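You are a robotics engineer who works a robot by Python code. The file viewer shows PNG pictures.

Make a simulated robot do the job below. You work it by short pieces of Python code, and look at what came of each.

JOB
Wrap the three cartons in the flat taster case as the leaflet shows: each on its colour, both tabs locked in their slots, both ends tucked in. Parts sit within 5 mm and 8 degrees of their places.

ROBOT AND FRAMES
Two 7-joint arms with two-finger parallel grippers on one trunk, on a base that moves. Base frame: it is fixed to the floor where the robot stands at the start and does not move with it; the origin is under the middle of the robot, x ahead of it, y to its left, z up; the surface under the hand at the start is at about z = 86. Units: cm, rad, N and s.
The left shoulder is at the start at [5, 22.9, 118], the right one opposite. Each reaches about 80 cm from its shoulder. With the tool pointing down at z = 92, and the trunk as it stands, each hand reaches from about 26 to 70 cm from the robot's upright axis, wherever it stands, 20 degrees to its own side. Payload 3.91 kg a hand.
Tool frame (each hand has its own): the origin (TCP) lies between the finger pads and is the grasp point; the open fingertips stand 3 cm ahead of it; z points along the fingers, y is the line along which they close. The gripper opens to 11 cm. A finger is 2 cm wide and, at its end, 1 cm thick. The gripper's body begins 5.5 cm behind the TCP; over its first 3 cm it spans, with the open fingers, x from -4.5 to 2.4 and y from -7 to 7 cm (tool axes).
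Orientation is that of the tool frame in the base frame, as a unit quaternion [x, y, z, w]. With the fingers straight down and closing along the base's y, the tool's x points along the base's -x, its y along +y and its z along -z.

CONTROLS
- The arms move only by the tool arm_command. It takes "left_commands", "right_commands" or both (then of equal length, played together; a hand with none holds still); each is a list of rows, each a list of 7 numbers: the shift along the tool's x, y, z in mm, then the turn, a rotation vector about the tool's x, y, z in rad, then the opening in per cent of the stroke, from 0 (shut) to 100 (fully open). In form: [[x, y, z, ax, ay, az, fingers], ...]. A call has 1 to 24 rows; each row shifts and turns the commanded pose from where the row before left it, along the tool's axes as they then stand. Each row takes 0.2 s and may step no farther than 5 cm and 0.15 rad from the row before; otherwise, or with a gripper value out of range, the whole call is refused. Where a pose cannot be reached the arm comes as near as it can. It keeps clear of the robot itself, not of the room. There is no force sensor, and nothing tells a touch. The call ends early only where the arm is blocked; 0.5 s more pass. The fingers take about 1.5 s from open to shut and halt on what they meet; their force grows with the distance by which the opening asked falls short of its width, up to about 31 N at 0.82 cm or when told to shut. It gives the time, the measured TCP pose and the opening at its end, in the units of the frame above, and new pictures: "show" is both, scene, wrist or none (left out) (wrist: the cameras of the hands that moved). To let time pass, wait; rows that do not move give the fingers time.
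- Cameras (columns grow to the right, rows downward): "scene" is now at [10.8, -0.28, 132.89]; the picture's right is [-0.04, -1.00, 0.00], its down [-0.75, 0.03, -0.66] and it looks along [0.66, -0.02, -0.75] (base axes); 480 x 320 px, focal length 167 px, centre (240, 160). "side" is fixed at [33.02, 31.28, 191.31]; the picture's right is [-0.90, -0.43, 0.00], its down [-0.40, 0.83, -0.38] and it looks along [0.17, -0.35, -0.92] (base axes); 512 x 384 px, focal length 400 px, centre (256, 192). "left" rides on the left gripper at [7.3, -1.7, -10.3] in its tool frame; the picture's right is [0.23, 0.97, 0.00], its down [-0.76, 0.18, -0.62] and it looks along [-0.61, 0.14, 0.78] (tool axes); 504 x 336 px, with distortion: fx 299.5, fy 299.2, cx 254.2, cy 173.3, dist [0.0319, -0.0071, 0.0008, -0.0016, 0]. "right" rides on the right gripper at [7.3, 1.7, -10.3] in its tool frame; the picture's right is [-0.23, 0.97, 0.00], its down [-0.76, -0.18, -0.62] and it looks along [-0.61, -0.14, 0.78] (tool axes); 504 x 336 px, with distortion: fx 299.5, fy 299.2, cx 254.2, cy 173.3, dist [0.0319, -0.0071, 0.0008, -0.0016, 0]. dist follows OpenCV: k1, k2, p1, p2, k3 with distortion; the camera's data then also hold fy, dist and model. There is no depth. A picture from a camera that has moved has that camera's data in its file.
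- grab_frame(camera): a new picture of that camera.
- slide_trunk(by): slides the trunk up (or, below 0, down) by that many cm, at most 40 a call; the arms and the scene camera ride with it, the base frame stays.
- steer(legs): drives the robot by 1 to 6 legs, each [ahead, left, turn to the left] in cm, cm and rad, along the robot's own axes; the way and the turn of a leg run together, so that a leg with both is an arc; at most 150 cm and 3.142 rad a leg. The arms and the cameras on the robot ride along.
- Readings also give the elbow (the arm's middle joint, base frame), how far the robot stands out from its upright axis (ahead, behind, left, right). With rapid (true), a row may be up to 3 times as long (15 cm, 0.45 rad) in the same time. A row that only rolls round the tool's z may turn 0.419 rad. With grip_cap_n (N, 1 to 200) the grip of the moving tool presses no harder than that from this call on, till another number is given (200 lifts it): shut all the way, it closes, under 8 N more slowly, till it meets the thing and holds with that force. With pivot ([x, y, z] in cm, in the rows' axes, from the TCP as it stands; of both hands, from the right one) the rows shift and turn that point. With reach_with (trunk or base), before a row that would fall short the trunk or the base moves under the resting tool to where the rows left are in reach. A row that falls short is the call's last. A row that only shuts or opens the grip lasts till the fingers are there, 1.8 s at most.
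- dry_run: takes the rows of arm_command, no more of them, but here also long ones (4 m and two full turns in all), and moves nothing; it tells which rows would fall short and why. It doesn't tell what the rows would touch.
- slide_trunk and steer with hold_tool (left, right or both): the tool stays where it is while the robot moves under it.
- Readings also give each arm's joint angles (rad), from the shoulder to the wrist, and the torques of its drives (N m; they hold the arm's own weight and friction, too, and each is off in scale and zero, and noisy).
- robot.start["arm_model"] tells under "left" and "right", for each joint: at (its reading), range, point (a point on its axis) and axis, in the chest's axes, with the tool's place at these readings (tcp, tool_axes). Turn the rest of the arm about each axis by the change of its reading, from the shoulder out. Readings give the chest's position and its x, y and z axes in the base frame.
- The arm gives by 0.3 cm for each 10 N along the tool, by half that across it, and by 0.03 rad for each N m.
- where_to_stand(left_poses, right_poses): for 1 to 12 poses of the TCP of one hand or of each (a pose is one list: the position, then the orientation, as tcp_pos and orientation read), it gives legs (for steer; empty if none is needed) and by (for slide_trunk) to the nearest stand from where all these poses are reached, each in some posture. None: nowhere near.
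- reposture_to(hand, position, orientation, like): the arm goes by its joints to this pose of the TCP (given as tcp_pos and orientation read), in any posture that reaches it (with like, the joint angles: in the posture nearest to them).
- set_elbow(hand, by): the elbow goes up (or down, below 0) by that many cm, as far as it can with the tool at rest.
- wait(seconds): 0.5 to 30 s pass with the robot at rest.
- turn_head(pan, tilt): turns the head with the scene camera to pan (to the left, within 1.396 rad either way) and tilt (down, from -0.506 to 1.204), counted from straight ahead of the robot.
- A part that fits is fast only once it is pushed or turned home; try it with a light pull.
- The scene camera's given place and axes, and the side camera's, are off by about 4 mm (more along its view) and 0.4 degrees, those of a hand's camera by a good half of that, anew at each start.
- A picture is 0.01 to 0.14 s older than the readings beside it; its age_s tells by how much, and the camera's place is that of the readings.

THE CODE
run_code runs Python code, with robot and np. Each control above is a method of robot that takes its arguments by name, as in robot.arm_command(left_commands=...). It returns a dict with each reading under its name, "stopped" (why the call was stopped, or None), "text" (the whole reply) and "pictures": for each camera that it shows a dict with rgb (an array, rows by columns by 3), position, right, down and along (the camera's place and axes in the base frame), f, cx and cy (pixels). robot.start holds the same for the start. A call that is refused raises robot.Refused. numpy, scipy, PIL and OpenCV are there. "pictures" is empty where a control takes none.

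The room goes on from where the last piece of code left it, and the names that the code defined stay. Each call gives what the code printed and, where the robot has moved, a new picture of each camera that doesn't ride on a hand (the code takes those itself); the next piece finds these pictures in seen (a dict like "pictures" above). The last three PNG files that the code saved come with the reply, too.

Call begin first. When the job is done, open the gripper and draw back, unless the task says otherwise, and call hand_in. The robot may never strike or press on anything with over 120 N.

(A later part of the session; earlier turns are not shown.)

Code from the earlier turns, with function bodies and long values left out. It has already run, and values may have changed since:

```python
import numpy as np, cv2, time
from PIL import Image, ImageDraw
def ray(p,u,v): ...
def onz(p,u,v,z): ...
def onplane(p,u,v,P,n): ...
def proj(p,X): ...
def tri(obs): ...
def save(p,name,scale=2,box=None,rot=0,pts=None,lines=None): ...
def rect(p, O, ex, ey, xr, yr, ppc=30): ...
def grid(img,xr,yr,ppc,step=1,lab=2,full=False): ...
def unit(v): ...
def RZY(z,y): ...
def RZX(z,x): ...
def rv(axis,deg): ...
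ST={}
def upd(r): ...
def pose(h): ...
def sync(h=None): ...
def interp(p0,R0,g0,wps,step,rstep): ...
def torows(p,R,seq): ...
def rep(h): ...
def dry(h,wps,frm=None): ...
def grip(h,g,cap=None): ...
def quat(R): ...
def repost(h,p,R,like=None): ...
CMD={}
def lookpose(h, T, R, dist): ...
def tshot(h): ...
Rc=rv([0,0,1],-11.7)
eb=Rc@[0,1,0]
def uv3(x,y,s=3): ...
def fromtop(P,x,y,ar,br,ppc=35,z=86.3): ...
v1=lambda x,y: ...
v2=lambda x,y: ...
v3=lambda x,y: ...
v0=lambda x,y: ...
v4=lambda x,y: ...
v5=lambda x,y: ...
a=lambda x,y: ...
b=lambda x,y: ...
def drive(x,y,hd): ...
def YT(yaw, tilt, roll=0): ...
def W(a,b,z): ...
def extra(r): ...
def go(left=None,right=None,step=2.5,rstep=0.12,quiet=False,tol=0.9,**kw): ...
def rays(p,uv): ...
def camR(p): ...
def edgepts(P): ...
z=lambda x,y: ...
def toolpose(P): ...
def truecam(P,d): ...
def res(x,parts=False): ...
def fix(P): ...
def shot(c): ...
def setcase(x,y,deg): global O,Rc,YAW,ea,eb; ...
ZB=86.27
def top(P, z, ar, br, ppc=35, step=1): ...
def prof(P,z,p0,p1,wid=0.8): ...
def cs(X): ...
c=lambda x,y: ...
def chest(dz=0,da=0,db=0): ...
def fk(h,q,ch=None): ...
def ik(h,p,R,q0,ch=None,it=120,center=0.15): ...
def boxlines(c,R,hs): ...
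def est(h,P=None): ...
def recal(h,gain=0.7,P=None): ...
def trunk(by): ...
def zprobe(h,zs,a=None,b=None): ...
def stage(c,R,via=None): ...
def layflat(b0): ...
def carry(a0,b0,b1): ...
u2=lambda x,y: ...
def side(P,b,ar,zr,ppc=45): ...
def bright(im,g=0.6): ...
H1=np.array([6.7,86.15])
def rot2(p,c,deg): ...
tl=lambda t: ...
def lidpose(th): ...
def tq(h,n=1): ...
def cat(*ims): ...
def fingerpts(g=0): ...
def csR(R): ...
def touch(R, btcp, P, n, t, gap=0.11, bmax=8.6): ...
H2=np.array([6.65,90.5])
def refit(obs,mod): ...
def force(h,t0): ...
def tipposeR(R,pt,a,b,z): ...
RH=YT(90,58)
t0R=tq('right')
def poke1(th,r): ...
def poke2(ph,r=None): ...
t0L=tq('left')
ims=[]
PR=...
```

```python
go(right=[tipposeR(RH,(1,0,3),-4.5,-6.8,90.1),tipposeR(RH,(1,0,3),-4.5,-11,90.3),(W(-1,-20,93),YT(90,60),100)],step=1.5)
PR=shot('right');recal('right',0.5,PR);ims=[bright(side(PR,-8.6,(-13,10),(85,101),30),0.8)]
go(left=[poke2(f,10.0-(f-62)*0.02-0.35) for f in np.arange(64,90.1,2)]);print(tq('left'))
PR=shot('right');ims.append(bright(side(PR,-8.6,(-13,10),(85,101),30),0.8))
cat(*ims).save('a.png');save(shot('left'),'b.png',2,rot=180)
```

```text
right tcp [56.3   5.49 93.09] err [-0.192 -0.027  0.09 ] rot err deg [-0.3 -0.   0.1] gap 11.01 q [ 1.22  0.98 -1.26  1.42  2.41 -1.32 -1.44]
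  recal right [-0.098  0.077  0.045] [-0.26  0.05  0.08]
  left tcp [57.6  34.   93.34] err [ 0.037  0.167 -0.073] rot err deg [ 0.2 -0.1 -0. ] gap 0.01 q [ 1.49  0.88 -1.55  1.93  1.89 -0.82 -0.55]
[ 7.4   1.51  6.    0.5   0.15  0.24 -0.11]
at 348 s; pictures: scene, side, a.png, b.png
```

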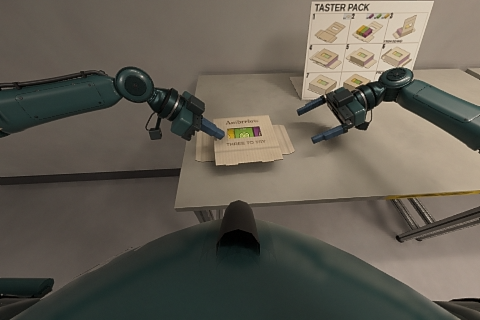

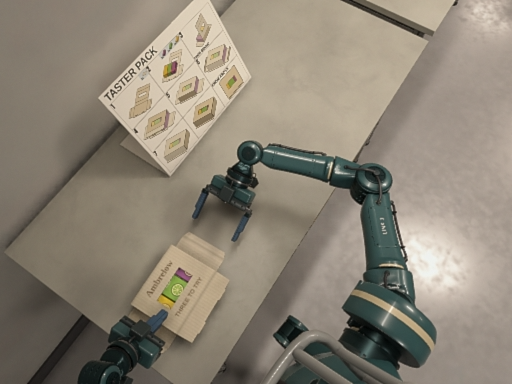

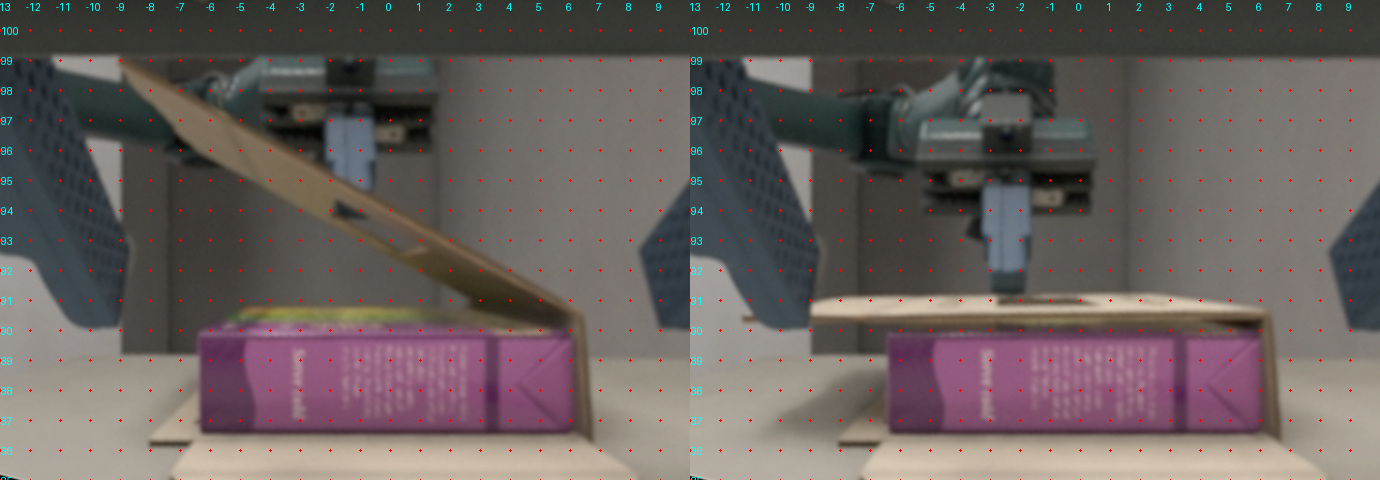

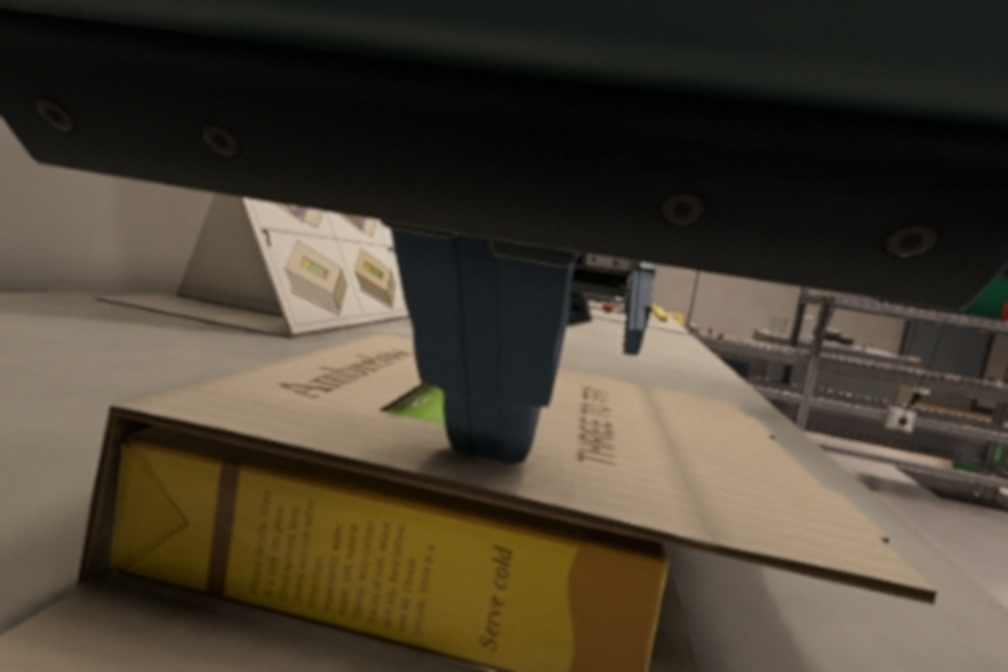

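```python
ims=[]
go(left=[poke2(92,9.1)],quiet=True)
for f0,f1 in((92,62),(62,30)):
    go(left=[poke2(f,10) for f in np.arange(f0-3,f1-.1,-3)],quiet=True);print(f1,tq('left'))
    PR=shot('right');ims.append(bright(side(PR,-8.6,(-12,11),(85,101),30),0.8))
cat(*ims).save('a.png');save(shot('left'),'b.png',2,rot=180)
```

```text
62 [ 8.4   1.27  6.56  0.44  0.33  0.37 -0.02]
30 [ 9.28  1.05  6.76 -0.3   0.52  0.34 -0.08]
at 354 s; pictures: scene, side, a.png, b.png
```

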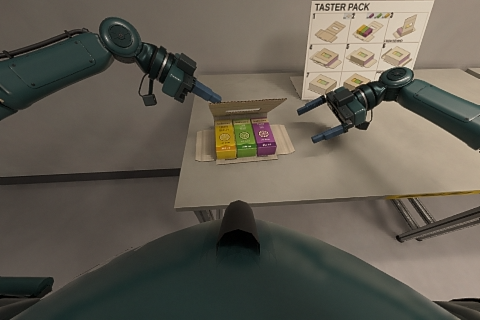

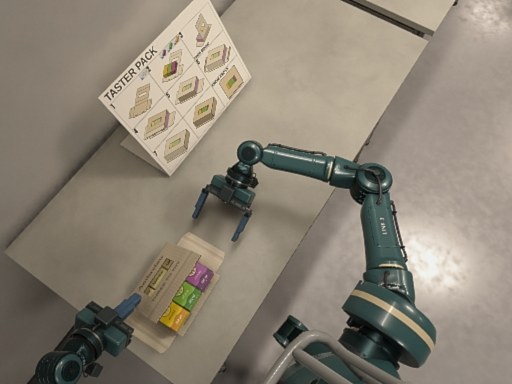

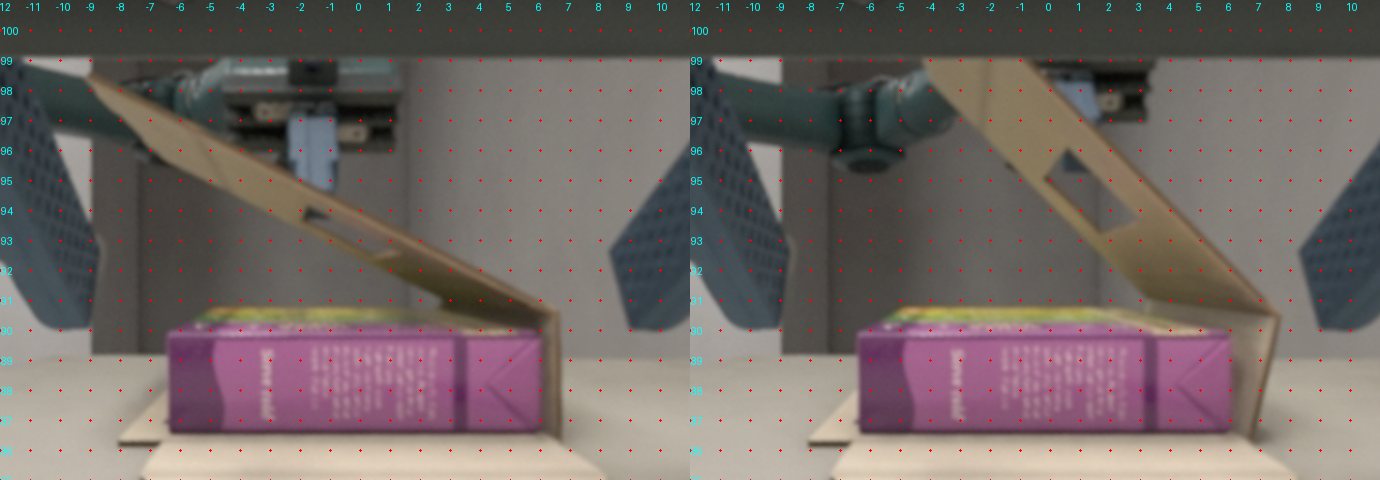

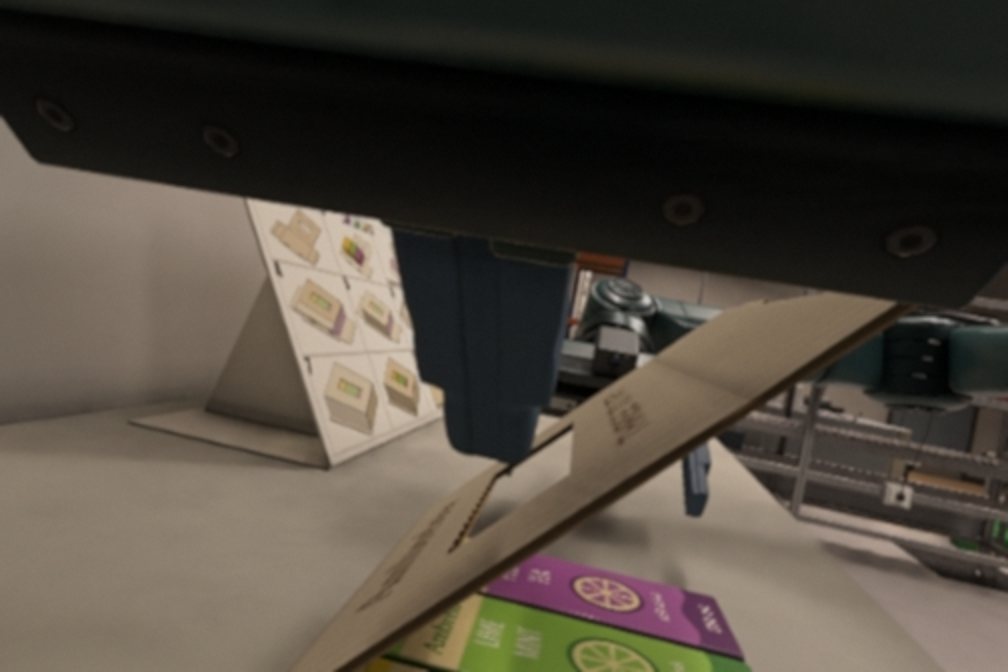

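```python
go(right=[(W(-12,-17,98),YT(55,45)),(W(-15,-3,97),YT(5,28))],left=[(W(3,14,101),YT(-90,52))])
PR=shot('right');recal('right',0.6,PR)
top(PR,ZB,(-10,-1),(-15,15),45).save('a.png');top(PR,ZB+3.65,(-10,7),(-10,10),45).save('b.png');save(PR,'c.png',3,rot=180)
```

```text
DRY: right hand would fall short: row 10, 11 (row 10: joint 4 at its end (1 is at the shoulder); short by 0.7 cm and 0.035 rad; another posture of the arm reaches the last pose; with reach_with the robot looks for a place from which the rows are in reach)
Traceback (most recent call last):
  File "code70", line 2, in <module>
    go(right=[(W(-12,-17,98),YT(55,45)),(W(-15,-3,97),YT(5,28))],left=[(W(3,14,101),YT(-90,52))])
    ~~^^^^^^^^^^^^^^^^^^^^^^^^^^^^^^^^^^^^^^^^^^^^^^^^^^^^^^^^^^^^^^^^^^^^^^^^^^^^^^^^^^^^^^^^^^^
  File "code20", line 17, in go
    print('DRY:',d['text']);raise RuntimeError('not in reach, chunk %d'%i)
                            ^^^^^^^^^^^^^^^^^^^^^^^^^^^^^^^^^^^^^^^^^^^^^^
RuntimeError: not in reach, chunk 0
at 354 s; pictures: scene, side
```

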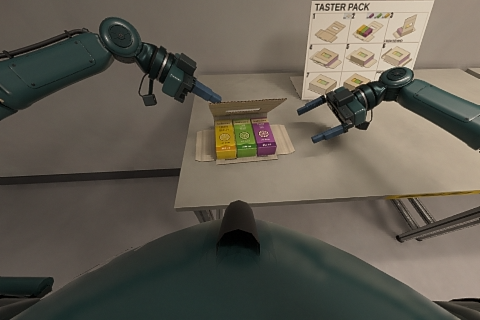

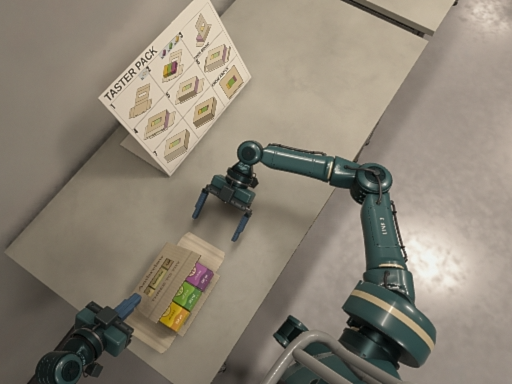

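```python
go(left=[(W(2,27,104),YT(-60,35))],right=[(W(-3,-25,102),YT(60,35))])
p=W(-54,0,0);r=drive(p[0],p[1],YAW)
print(cs(np.array(ST['chest position'])))
recal('left',0.7);recal('right',0.7)
go(right=[(W(-14,-17,99),YT(35,35)),(W(-14.5,-1.7,98),YT(0,18))])
PR=shot('right');recal('right',0.6,PR)
top(PR,ZB,(-10,-1),(-15,15),45).save('a.png');top(PR,ZB+3.65,(-10,7),(-10,10),45).save('b.png');save(PR,'c.png',3,rot=180)
```

```text
left tcp [ 63.69  51.94 103.86] err [ 0.049 -0.127 -0.14 ] rot err deg [ 0.1 -0.1 -0.1] gap 0.01 q [ 1.7   1.24 -1.38  1.92  1.85 -1.25 -0.22]
  right tcp [ 54.01   0.58 102.22] err [-0.047 -0.134  0.22 ] rot err deg [ 0.2 -0.4 -0.2] gap 11.01 q [ 1.57  1.19 -1.29  1.77  1.96 -1.32 -0.57]
None [5.46, 29.95, -0.086] [5.3, 30.01, 108.99]
[-54.159  -0.135 108.99 ]
  recal left [-0.056 -0.046 -0.105] [ 0.08  0.03 -0.01]
  recal right [-0.003 -0.026 -0.092] [-0.01 -0.02 -0.05]
  right tcp [44.6  25.03 98.08] err [-0.065  0.09   0.08 ] rot err deg [-0.1  0.2 -0.2] gap 11.01 q [ 1.74  0.35 -1.46  1.99  1.47 -1.68  1.63]
  recal right [-0.032  0.083  0.097] [-0.08  0.17 -0.16]
at 361 s; pictures: scene, side, a.png, b.png, c.png
```

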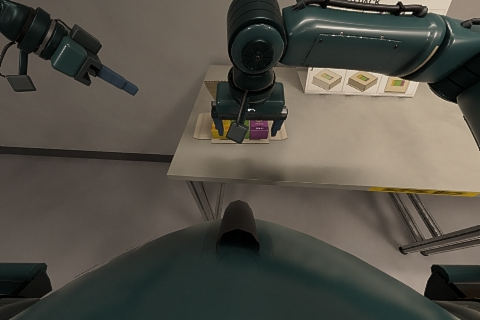

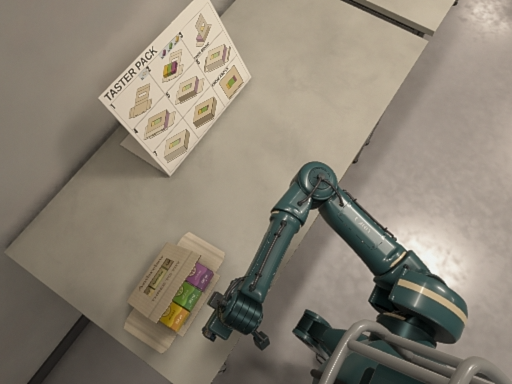

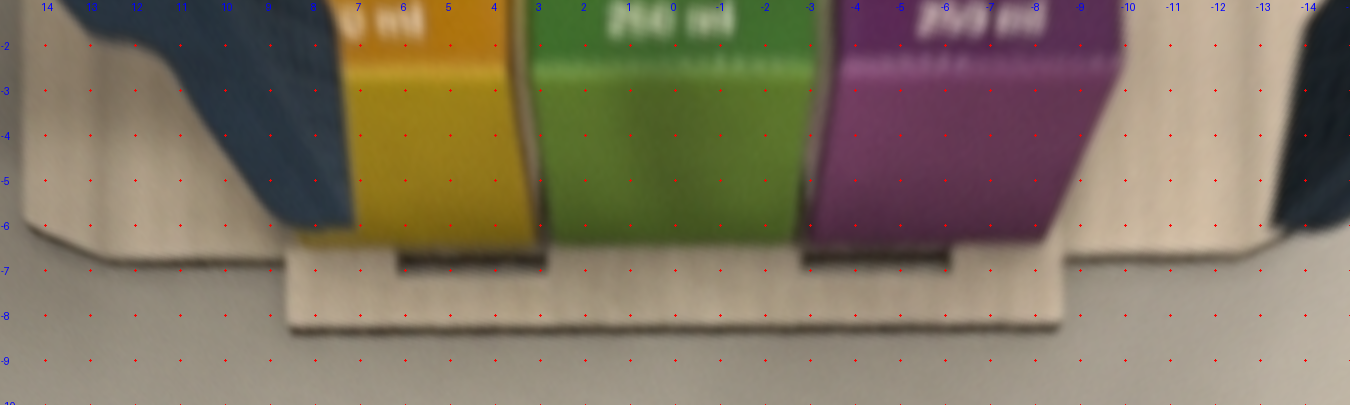

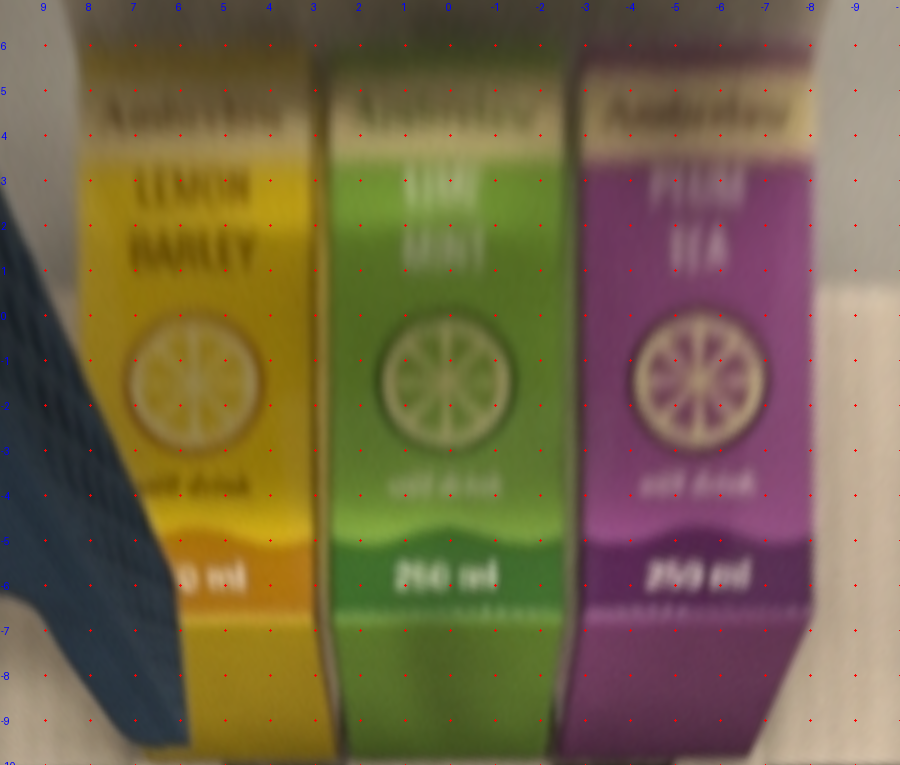

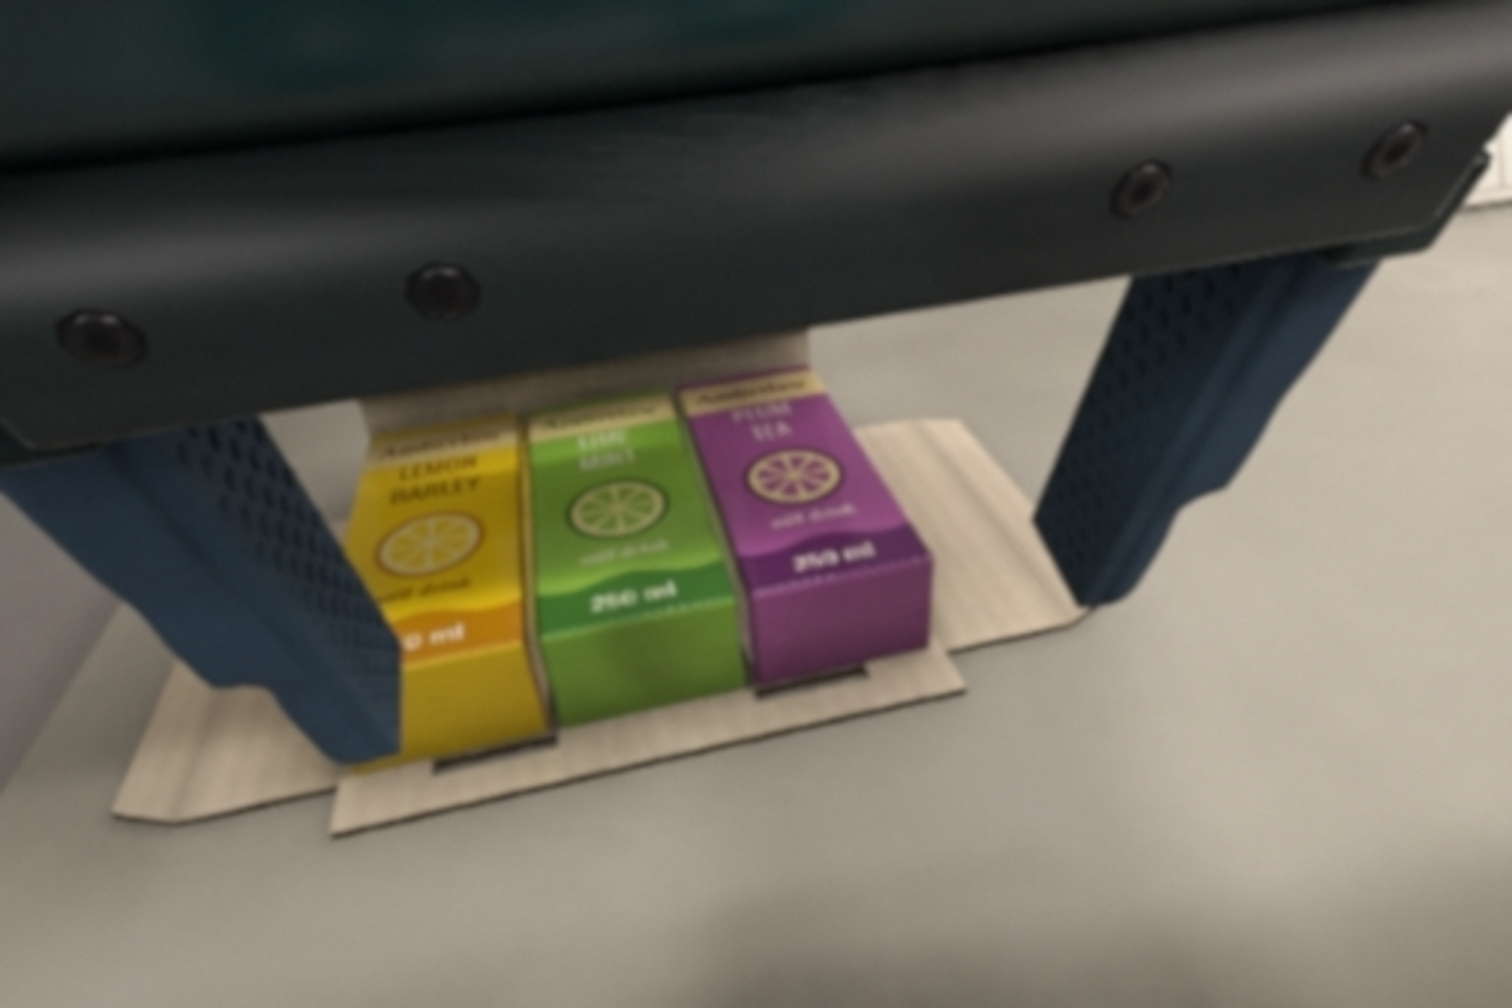

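```python
def press(h,R,pt,a,b,z0,F,zmin,dz=0.12):
    go(**{h:[tipposeR(R,pt,a,b,z0)]},step=0.6,quiet=True);t0=tq(h);zz=z0
    while zz>zmin:
        zz-=dz;go(**{h:[tipposeR(R,pt,a,b,zz)]},quiet=True);f=force(h,t0)
        if f[2]>F: break
    print('press',h,round(zz,2),f);return t0,zz
RL=YT(-90,40)
go(left=[(W(-1,18,98),RL),tipposeR(RL,(1,0,3),-1,10.6,88)]);recal('left',0.6)
t0L,zz=press('left',RL,(1,0,3),-1,10.6,86.65,7,85.6)
RF=YT(0,35);pt=(-1,0,2.95)
go(right=[tipposeR(RF,pt,-9,-5.55,91)+(0,),(None,None,0,6),tipposeR(RF,pt,-7.3,-5.55,88.4)]);recal('right',0.6)
for b in(-5.55,0,5.6):
    go(right=[tipposeR(RF,pt,-7.1,b,88.4)],quiet=True);t0=tq('right')
    go(right=[tipposeR(RF,pt,-6.7,b,88.4),tipposeR(RF,pt,-6.27,b,88.4)],step=0.12);print(force('right',t0))
    go(right=[tipposeR(RF,pt,-7.1,b,88.4)],quiet=True)
go(right=[(W(-12,2,94),YT(0,25),100),(W(-14.5,-1.7,98),YT(0,18))])
PR=shot('right');recal('right',0.5,PR)
top(PR,ZB,(-10,-1),(-15,15),45).save('a.png');top(PR,ZB+3.65,(-8,7),(-10,10),45).save('b.png')
```

```text
left tcp [59.34 37.09 90.9 ] err [ 0.036 -0.065 -0.041] rot err deg [-0.   0.3  0.2] gap 0.01 q [ 1.4   0.72 -1.4   1.45  2.   -1.18 -0.96]
  recal left [ 0.093 -0.044 -0.141] [0.01 0.21 0.2 ]
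press left 85.69 [-2.031  0.17   8.628]
  right tcp [48.98 20.67 90.39] err [-0.014 -0.02   0.147] rot err deg [ 0.  -0.3 -0.1] gap 7.08 q [ 1.62  0.48 -1.7   2.12  0.94 -1.52  1.7 ]
  recal right [0.031 0.016 0.037] [ 0.03 -0.27  0.02]
  right tcp [49.95 20.45 90.08] err [-0.07  -0.149 -0.163] rot err deg [0.2 0.3 0.2] gap 0.72 q [ 1.62  0.48 -1.7   2.09  0.95 -1.49  1.66]
[-2.281  0.455  1.252]
  right tcp [50.41 26.1  90.16] err [-0.102 -0.027 -0.083] rot err deg [0.2 0.  0.2] gap 0.0 q [ 1.61  0.3  -1.68  1.96  0.96 -1.53  1.71]
[-1.023  0.285 -0.036]
  right tcp [50.89 31.75 90.11] err [-0.117  0.045 -0.133] rot err deg [0.2 0.2 0.3] gap 0.0 q [ 1.59  0.11 -1.67  1.8   0.96 -1.55  1.73]
[-3.167  0.201  0.829]
  right tcp [44.53 24.8  97.82] err [-0.135 -0.14  -0.18 ] rot err deg [0.4 0.1 0.3] gap 10.97 q [ 1.67  0.35 -1.43  2.    1.42 -1.71  1.62]
  recal right [-0.031 -0.094 -0.172] [0.37 0.12 0.25]
at 385 s; pictures: scene, side, a.png, b.png
```

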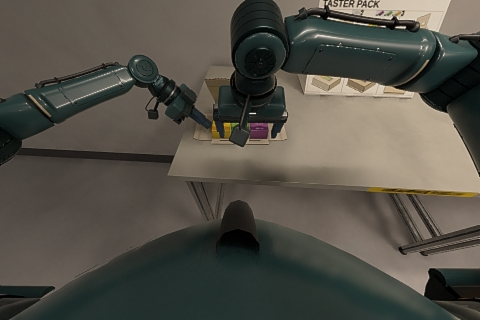

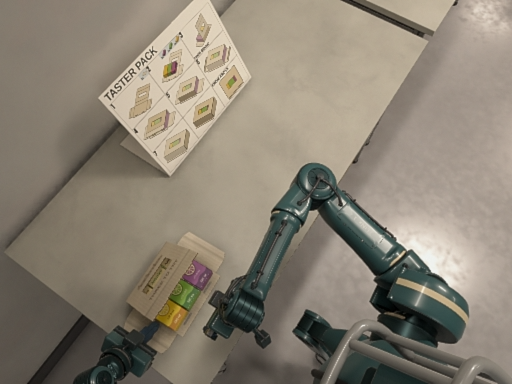

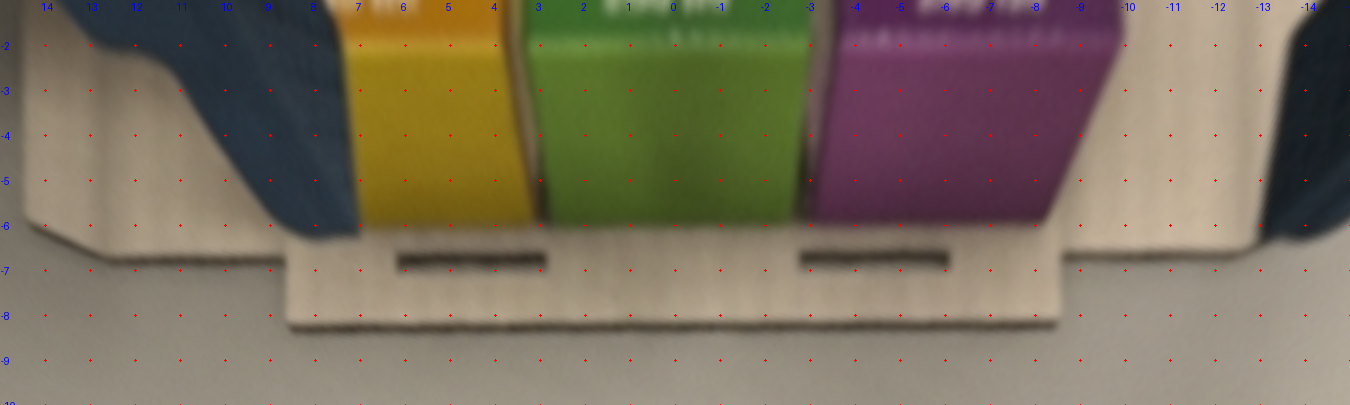

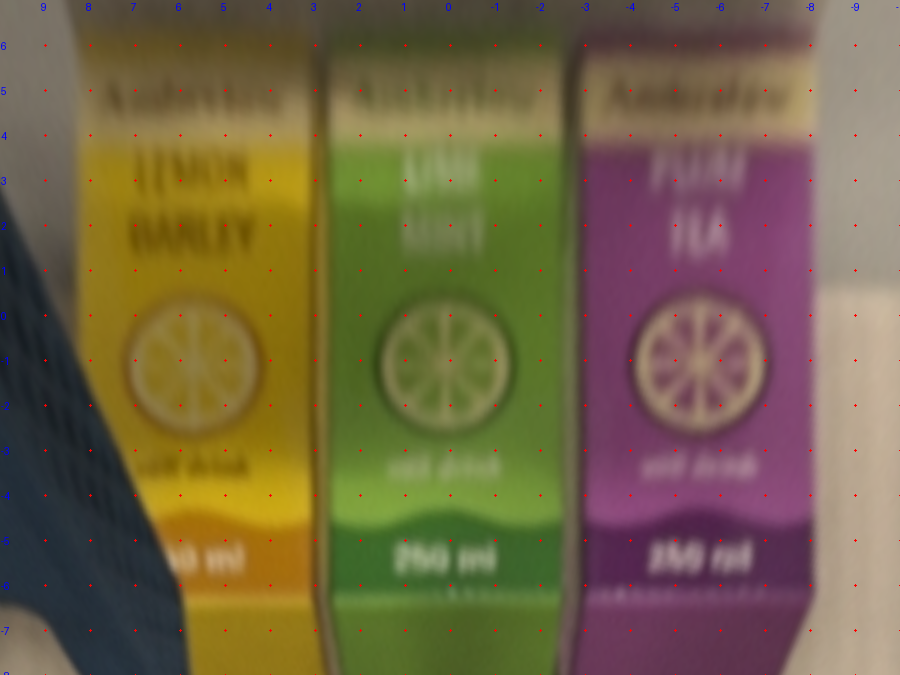

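```python
ZB=86.2
H2=np.array([6.5,90.47])
def lidpush(ph,r,h2=H2,tilt=0):
    t=np.radians(ph);u=np.array([-np.sin(t),np.cos(t)]);n=np.array([np.cos(t),np.sin(t)])
    c=h2+u*r+n*0.11;return tipposeR(YT(0,tilt),(1,0,3),c[0],0,c[1])
dry('right',[(W(-16,0,108),YT(0,12),0),(W(-10,0,111),YT(0,5)),lidpush(30,15.8),lidpush(50,16),lidpush(90,18.2)])
go(right=[(W(-16,0,108),YT(0,12),0),(W(-10,0,111),YT(0,5)),lidpush(33,15.8,np.array([7.6,90.4]))])
PR=shot('right');recal('right',0.5,PR);save(PR,'b.png',2,rot=180)
go(right=[lidpush(f,np.interp(f,[40,90],[15.8,17.0]),np.array([np.interp(f,[44,62],[7.6,6.5]),90.47])) for f in np.arange(36,78.1,3)])
PL=shot('left');bright(side(PL,8.6,(-14,9),(85,97),50),0.8).save('a.png');save(shot('right'),'c.png',2,rot=180)
```

```text
every row is in reach
  right tcp [ 59.42  25.12 106.76] err [ 0.075 -0.222  0.049] rot err deg [0.  0.1 0. ] gap 6.44 q [ 1.9   0.01 -1.55  0.86  1.81 -1.81  0.88]
  recal right [ 0.149 -0.123  0.025] [-0.06  0.07  0.12]
  right tcp [50.53 26.17 97.06] err [0.061 0.039 0.008] rot err deg [-0.  -0.2 -0.2] gap 0.0 q [ 1.79  0.24 -1.61  1.52  1.78 -1.59  1.29]
at 392 s; pictures: scene, side, b.png, a.png, c.png
```

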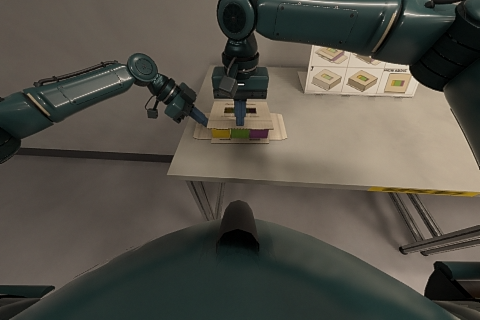

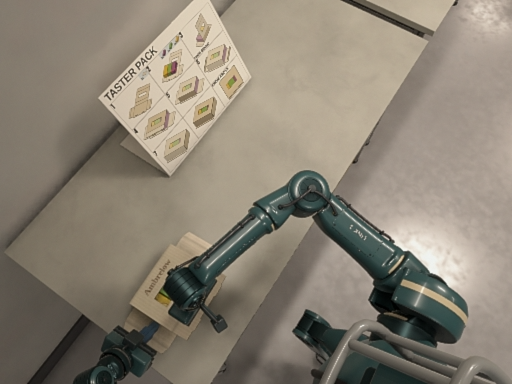

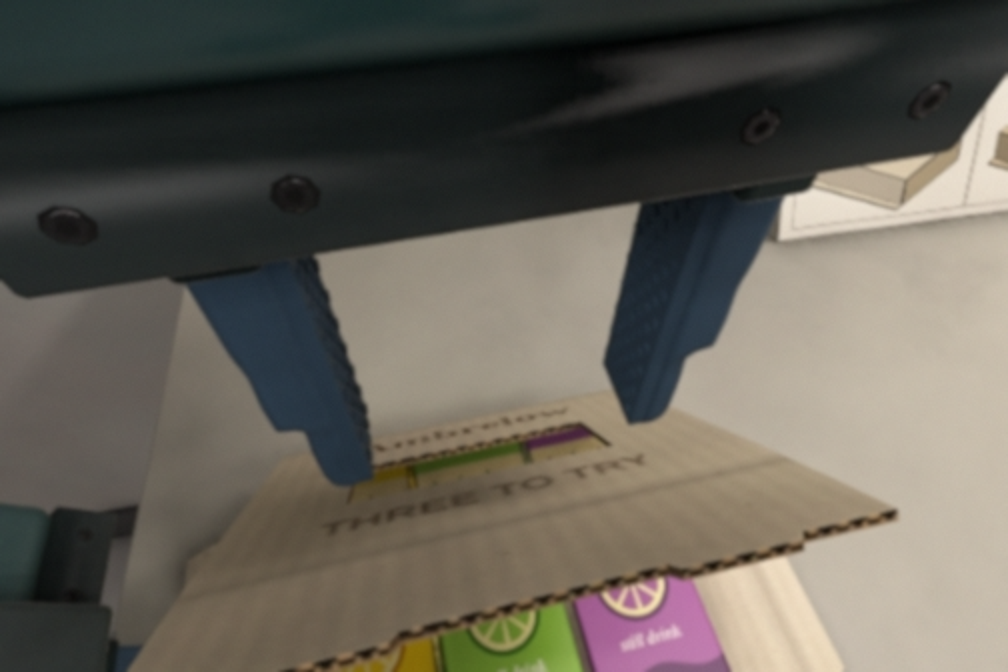

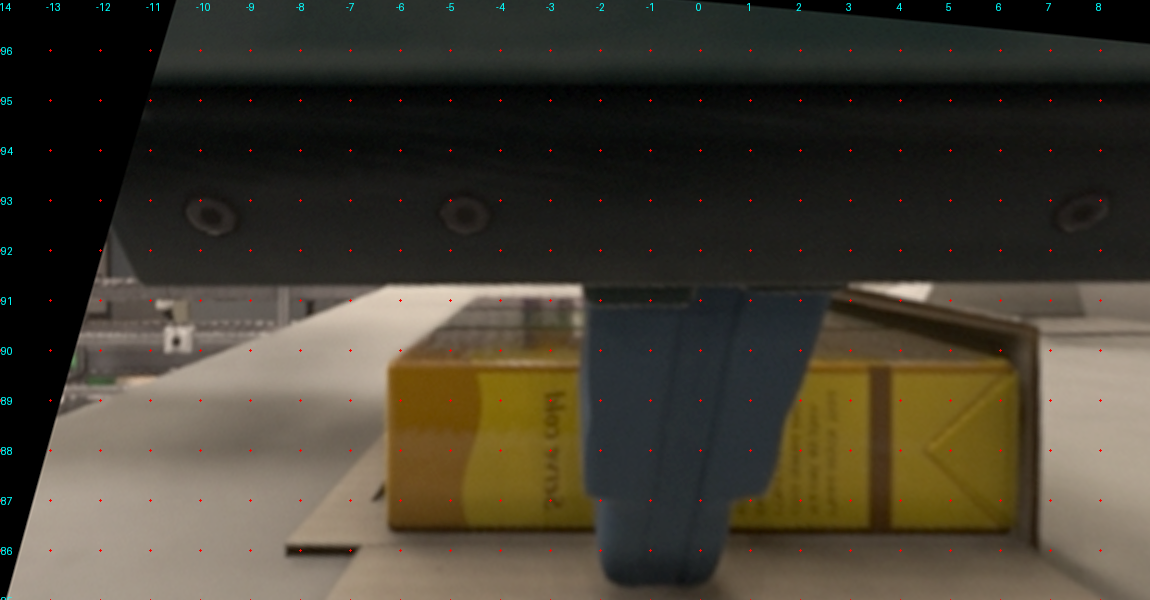

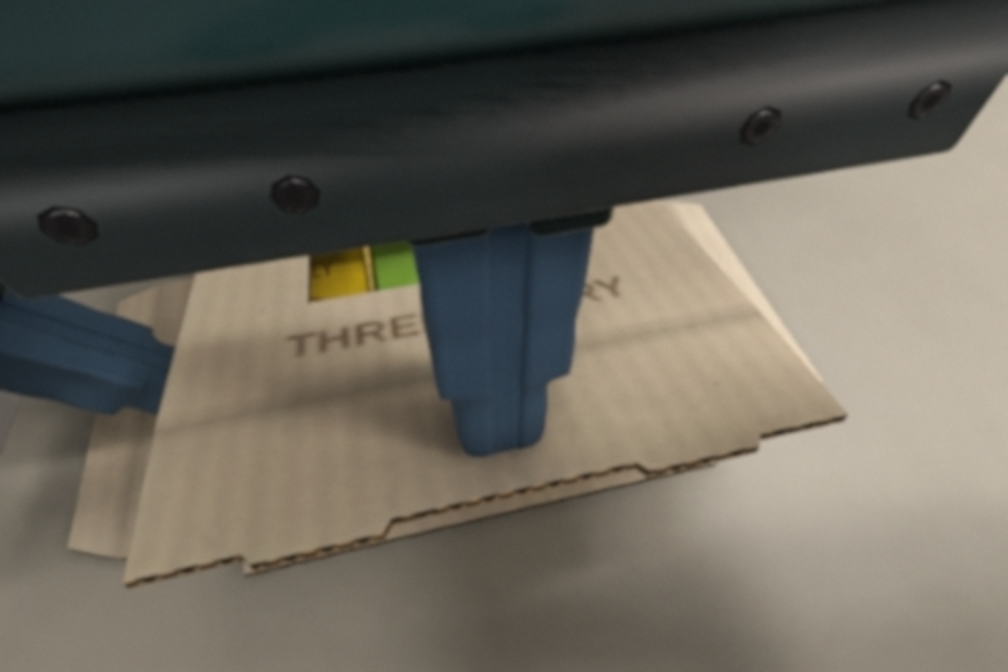

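```python
go(right=[lidpush(f,np.interp(f,[78,91],[16.7,18.1]),np.array([6.6,90.47])) for f in np.arange(80,91.1,1.5)],grip_cap_n=20)
t0R=tq('right');print(cs(CMD['right'][0]))
def wallpush(psi,H3,s=2.7,tilt=None,b=0):
    t=np.radians(psi);c=np.array(H3)+s*np.array([-np.cos(t),-np.sin(t)])+0.11*np.array([-np.sin(t),np.cos(t)])
    tilt=np.interp(psi,[10,90],[0,25]) if tilt is None else tilt
    return tipposeR(YT(0,tilt),(-1,0,3),c[0],b,c[1])
H3=(-6.9,89.93)
ims=[]
for p0,p1 in((0,16),(16,32),(32,46)):
    go(right=[wallpush(p,H3) for p in np.arange(p0+2,p1+.1,2)],quiet=True);print(p1,force('right',t0R))
    PL=shot('left');ims.append(bright(side(PL,8.6,(-13,-4),(85,92),50),0.8))
cat(*ims).save('a.png');save(shot('right'),'c.png',2,rot=180);save(PL,'b.png',2,rot=180)
```

```text
right tcp [48.71 26.36 93.51] err [-0.143  0.085  0.087] rot err deg [-0.1 -0.2 -0.3] gap 0.0 q [ 1.75  0.25 -1.66  1.61  1.74 -1.52  1.36]
[-10.446   0.     93.423]
16 [-1.225 -0.32   4.704]
32 [-3.831 -1.113  8.175]
46 [-5.361 -0.742  6.2  ]
at 400 s; pictures: scene, side, a.png, c.png, b.png
```

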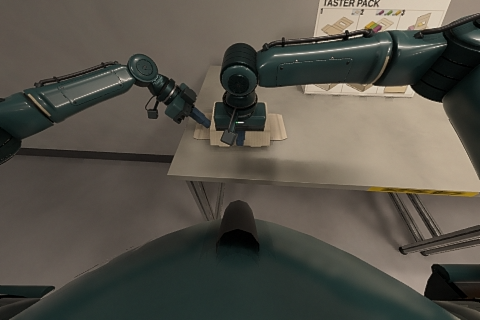

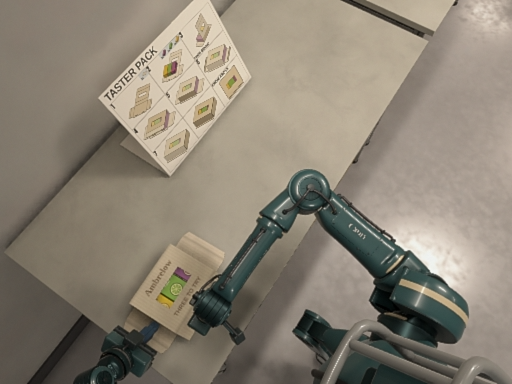

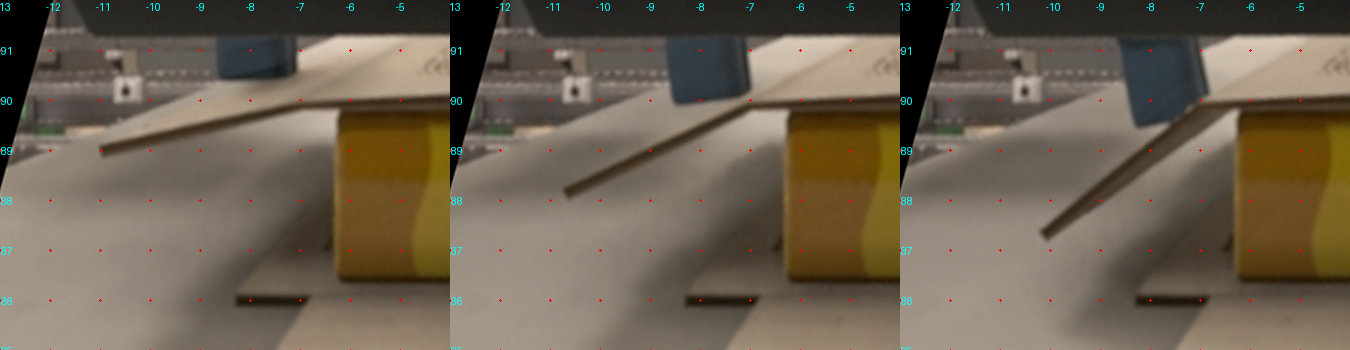

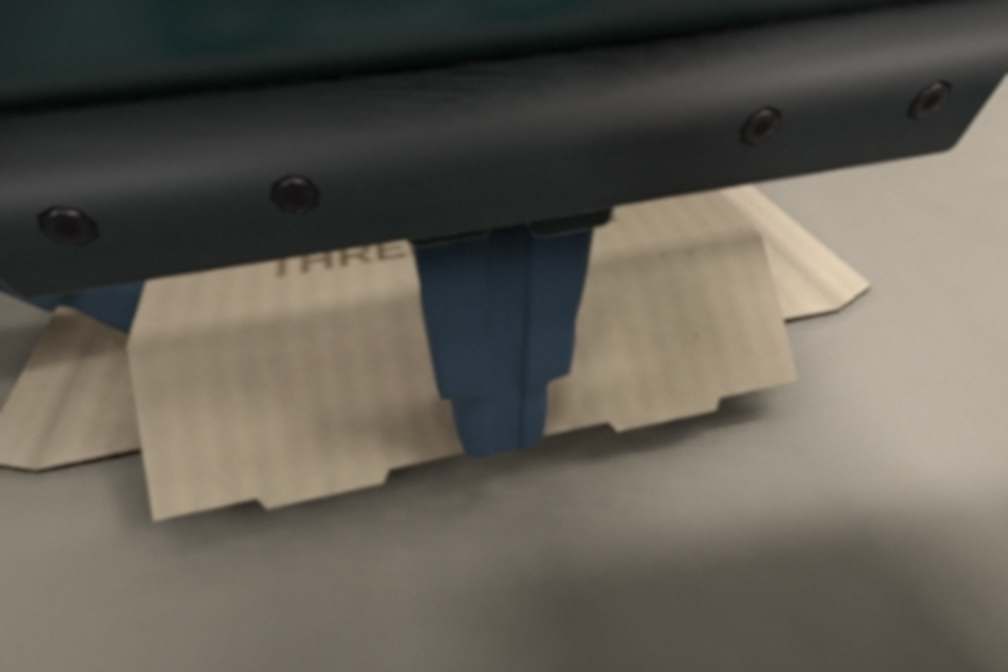

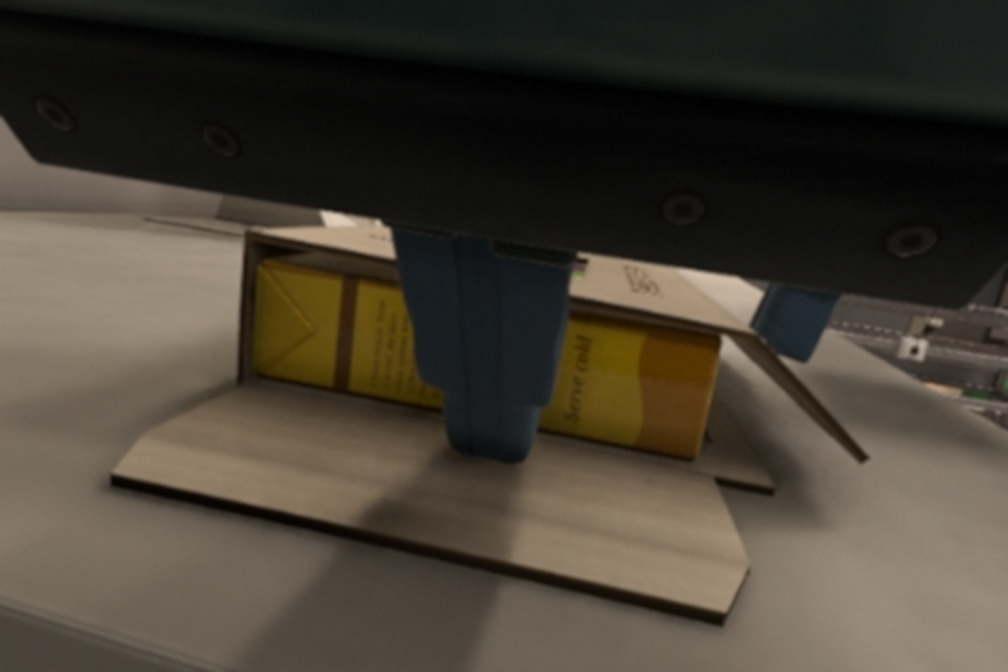

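```python
go(right=[wallpush(p,H3) for p in np.arange(43,21,-3)],quiet=True);print(force('right',t0R))
RW=YT(180,5)
p,R=CMD['left']
go(left=[(p+[0,0,1],R),(p+eb*2+[0,0,8],R),(W(4,12,101),YT(-135,15),56),tipposeR(RW,(1,0,3),1.2,0,93.5)],grip_cap_n=20)
PL=shot('left');recal('left',0.6,PL);top(PL,90.25,(-12,8),(-10,10),45).save('a.png');save(PL,'b.png',2,rot=180)
```

```text
[-0.517  0.883 -0.305]
  left tcp [59.43 25.36 96.66] err [-0.292  0.051  0.084] rot err deg [ 0.1 -0.3 -0.2] gap 6.12 q [ 1.7   0.04 -1.54  0.92  1.71 -1.73 -2.24]
  recal left [-0.169  0.137  0.11 ] [ 0.14 -0.3  -0.24]
at 406 s; pictures: scene, side, a.png, b.png
```

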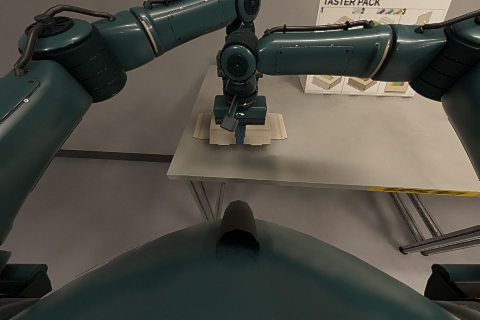

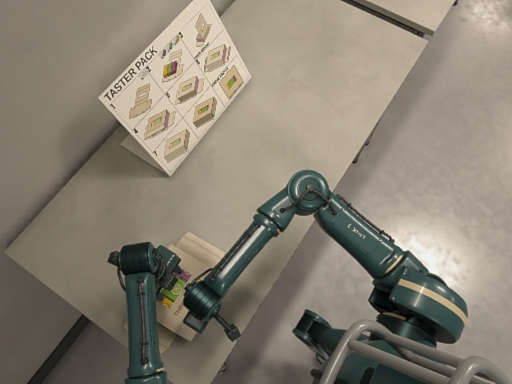

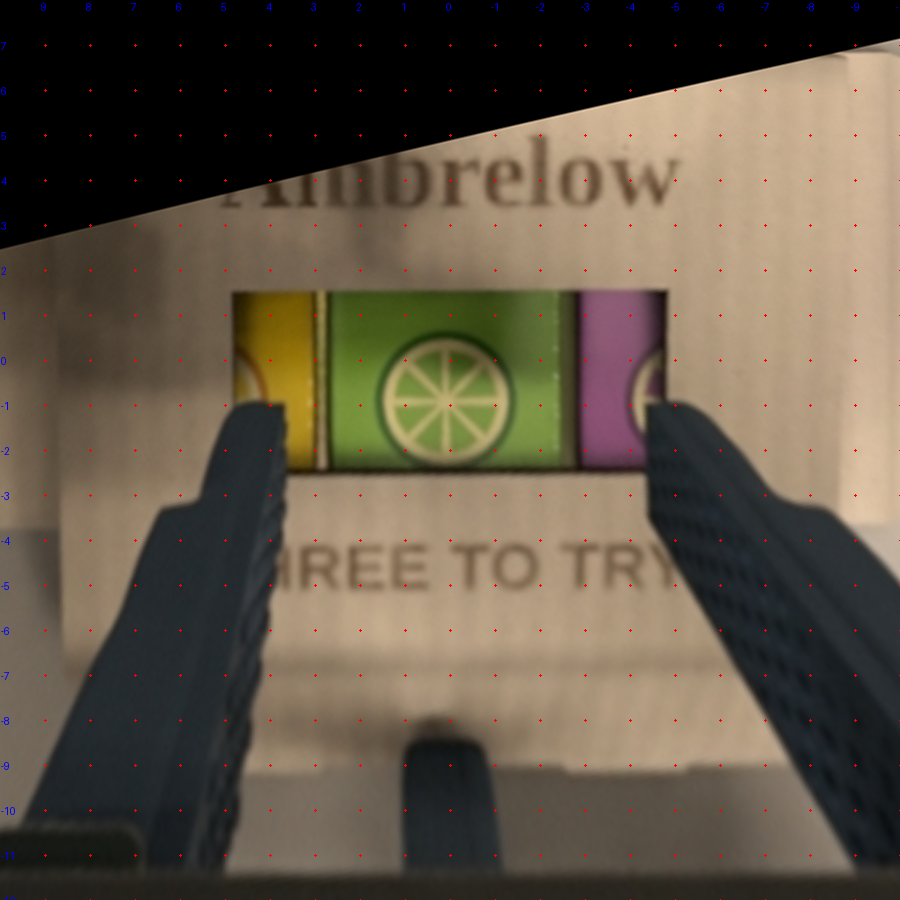

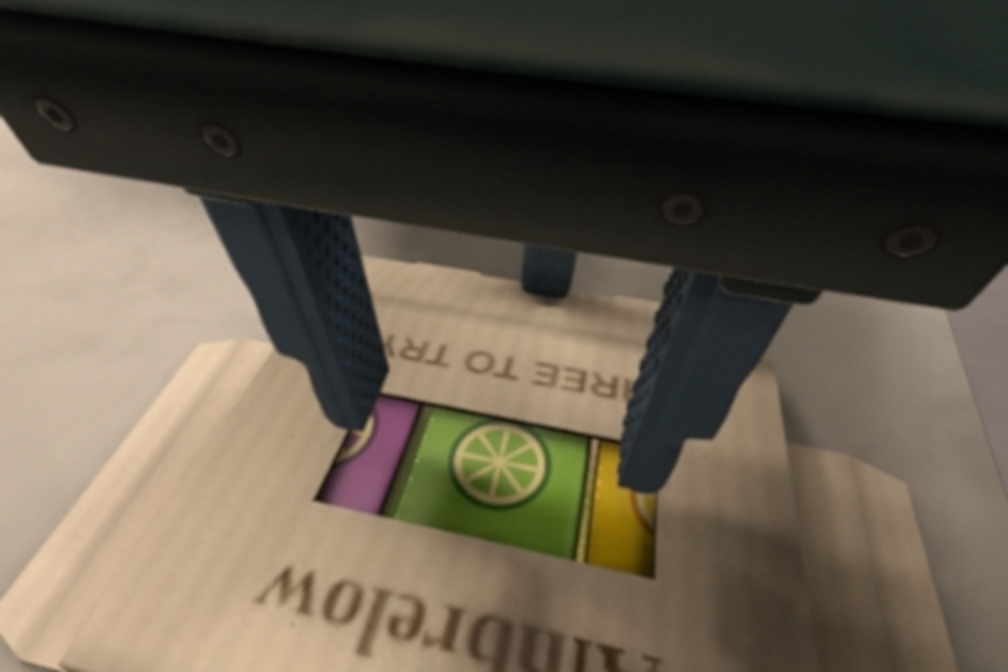

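```python
go(right=[wallpush(27,H3,tilt=25)],rstep=0.06)
RW=YT(180,3)
go(left=[tipposeR(RW,(-1,0,3),-2.25,0.03,91.2)],step=1)
PL=shot('left');recal('left',0.5,PL)
t0L,zz=press('left',RW,(-1,0,3),-2.3,0.03,90.4,11,89.2)
PL=shot('left');top(PL,90.2,(-12,5),(-10,10),45).save('a.png');save(shot('right'),'b.png',2,rot=180)
```

```text
right tcp [47.81 26.51 91.21] err [0.036 0.139 0.111] rot err deg [ 0.1 -0.1 -0.3] gap 0.0 q [ 1.82  0.27 -1.8   1.96  1.29 -1.39  1.74]
  left tcp [58.14 25.49 94.13] err [-0.031  0.013 -0.014] rot err deg [-0.1  0.3 -0.2] gap 6.12 q [ 1.66  0.1  -1.56  1.09  1.69 -1.66 -2.15]
  recal left [-0.103  0.017  0.025] [-0.08  0.28 -0.2 ]
press left 89.2 [-3.218  2.216 11.969]
at 414 s; pictures: scene, side, a.png, b.png
```

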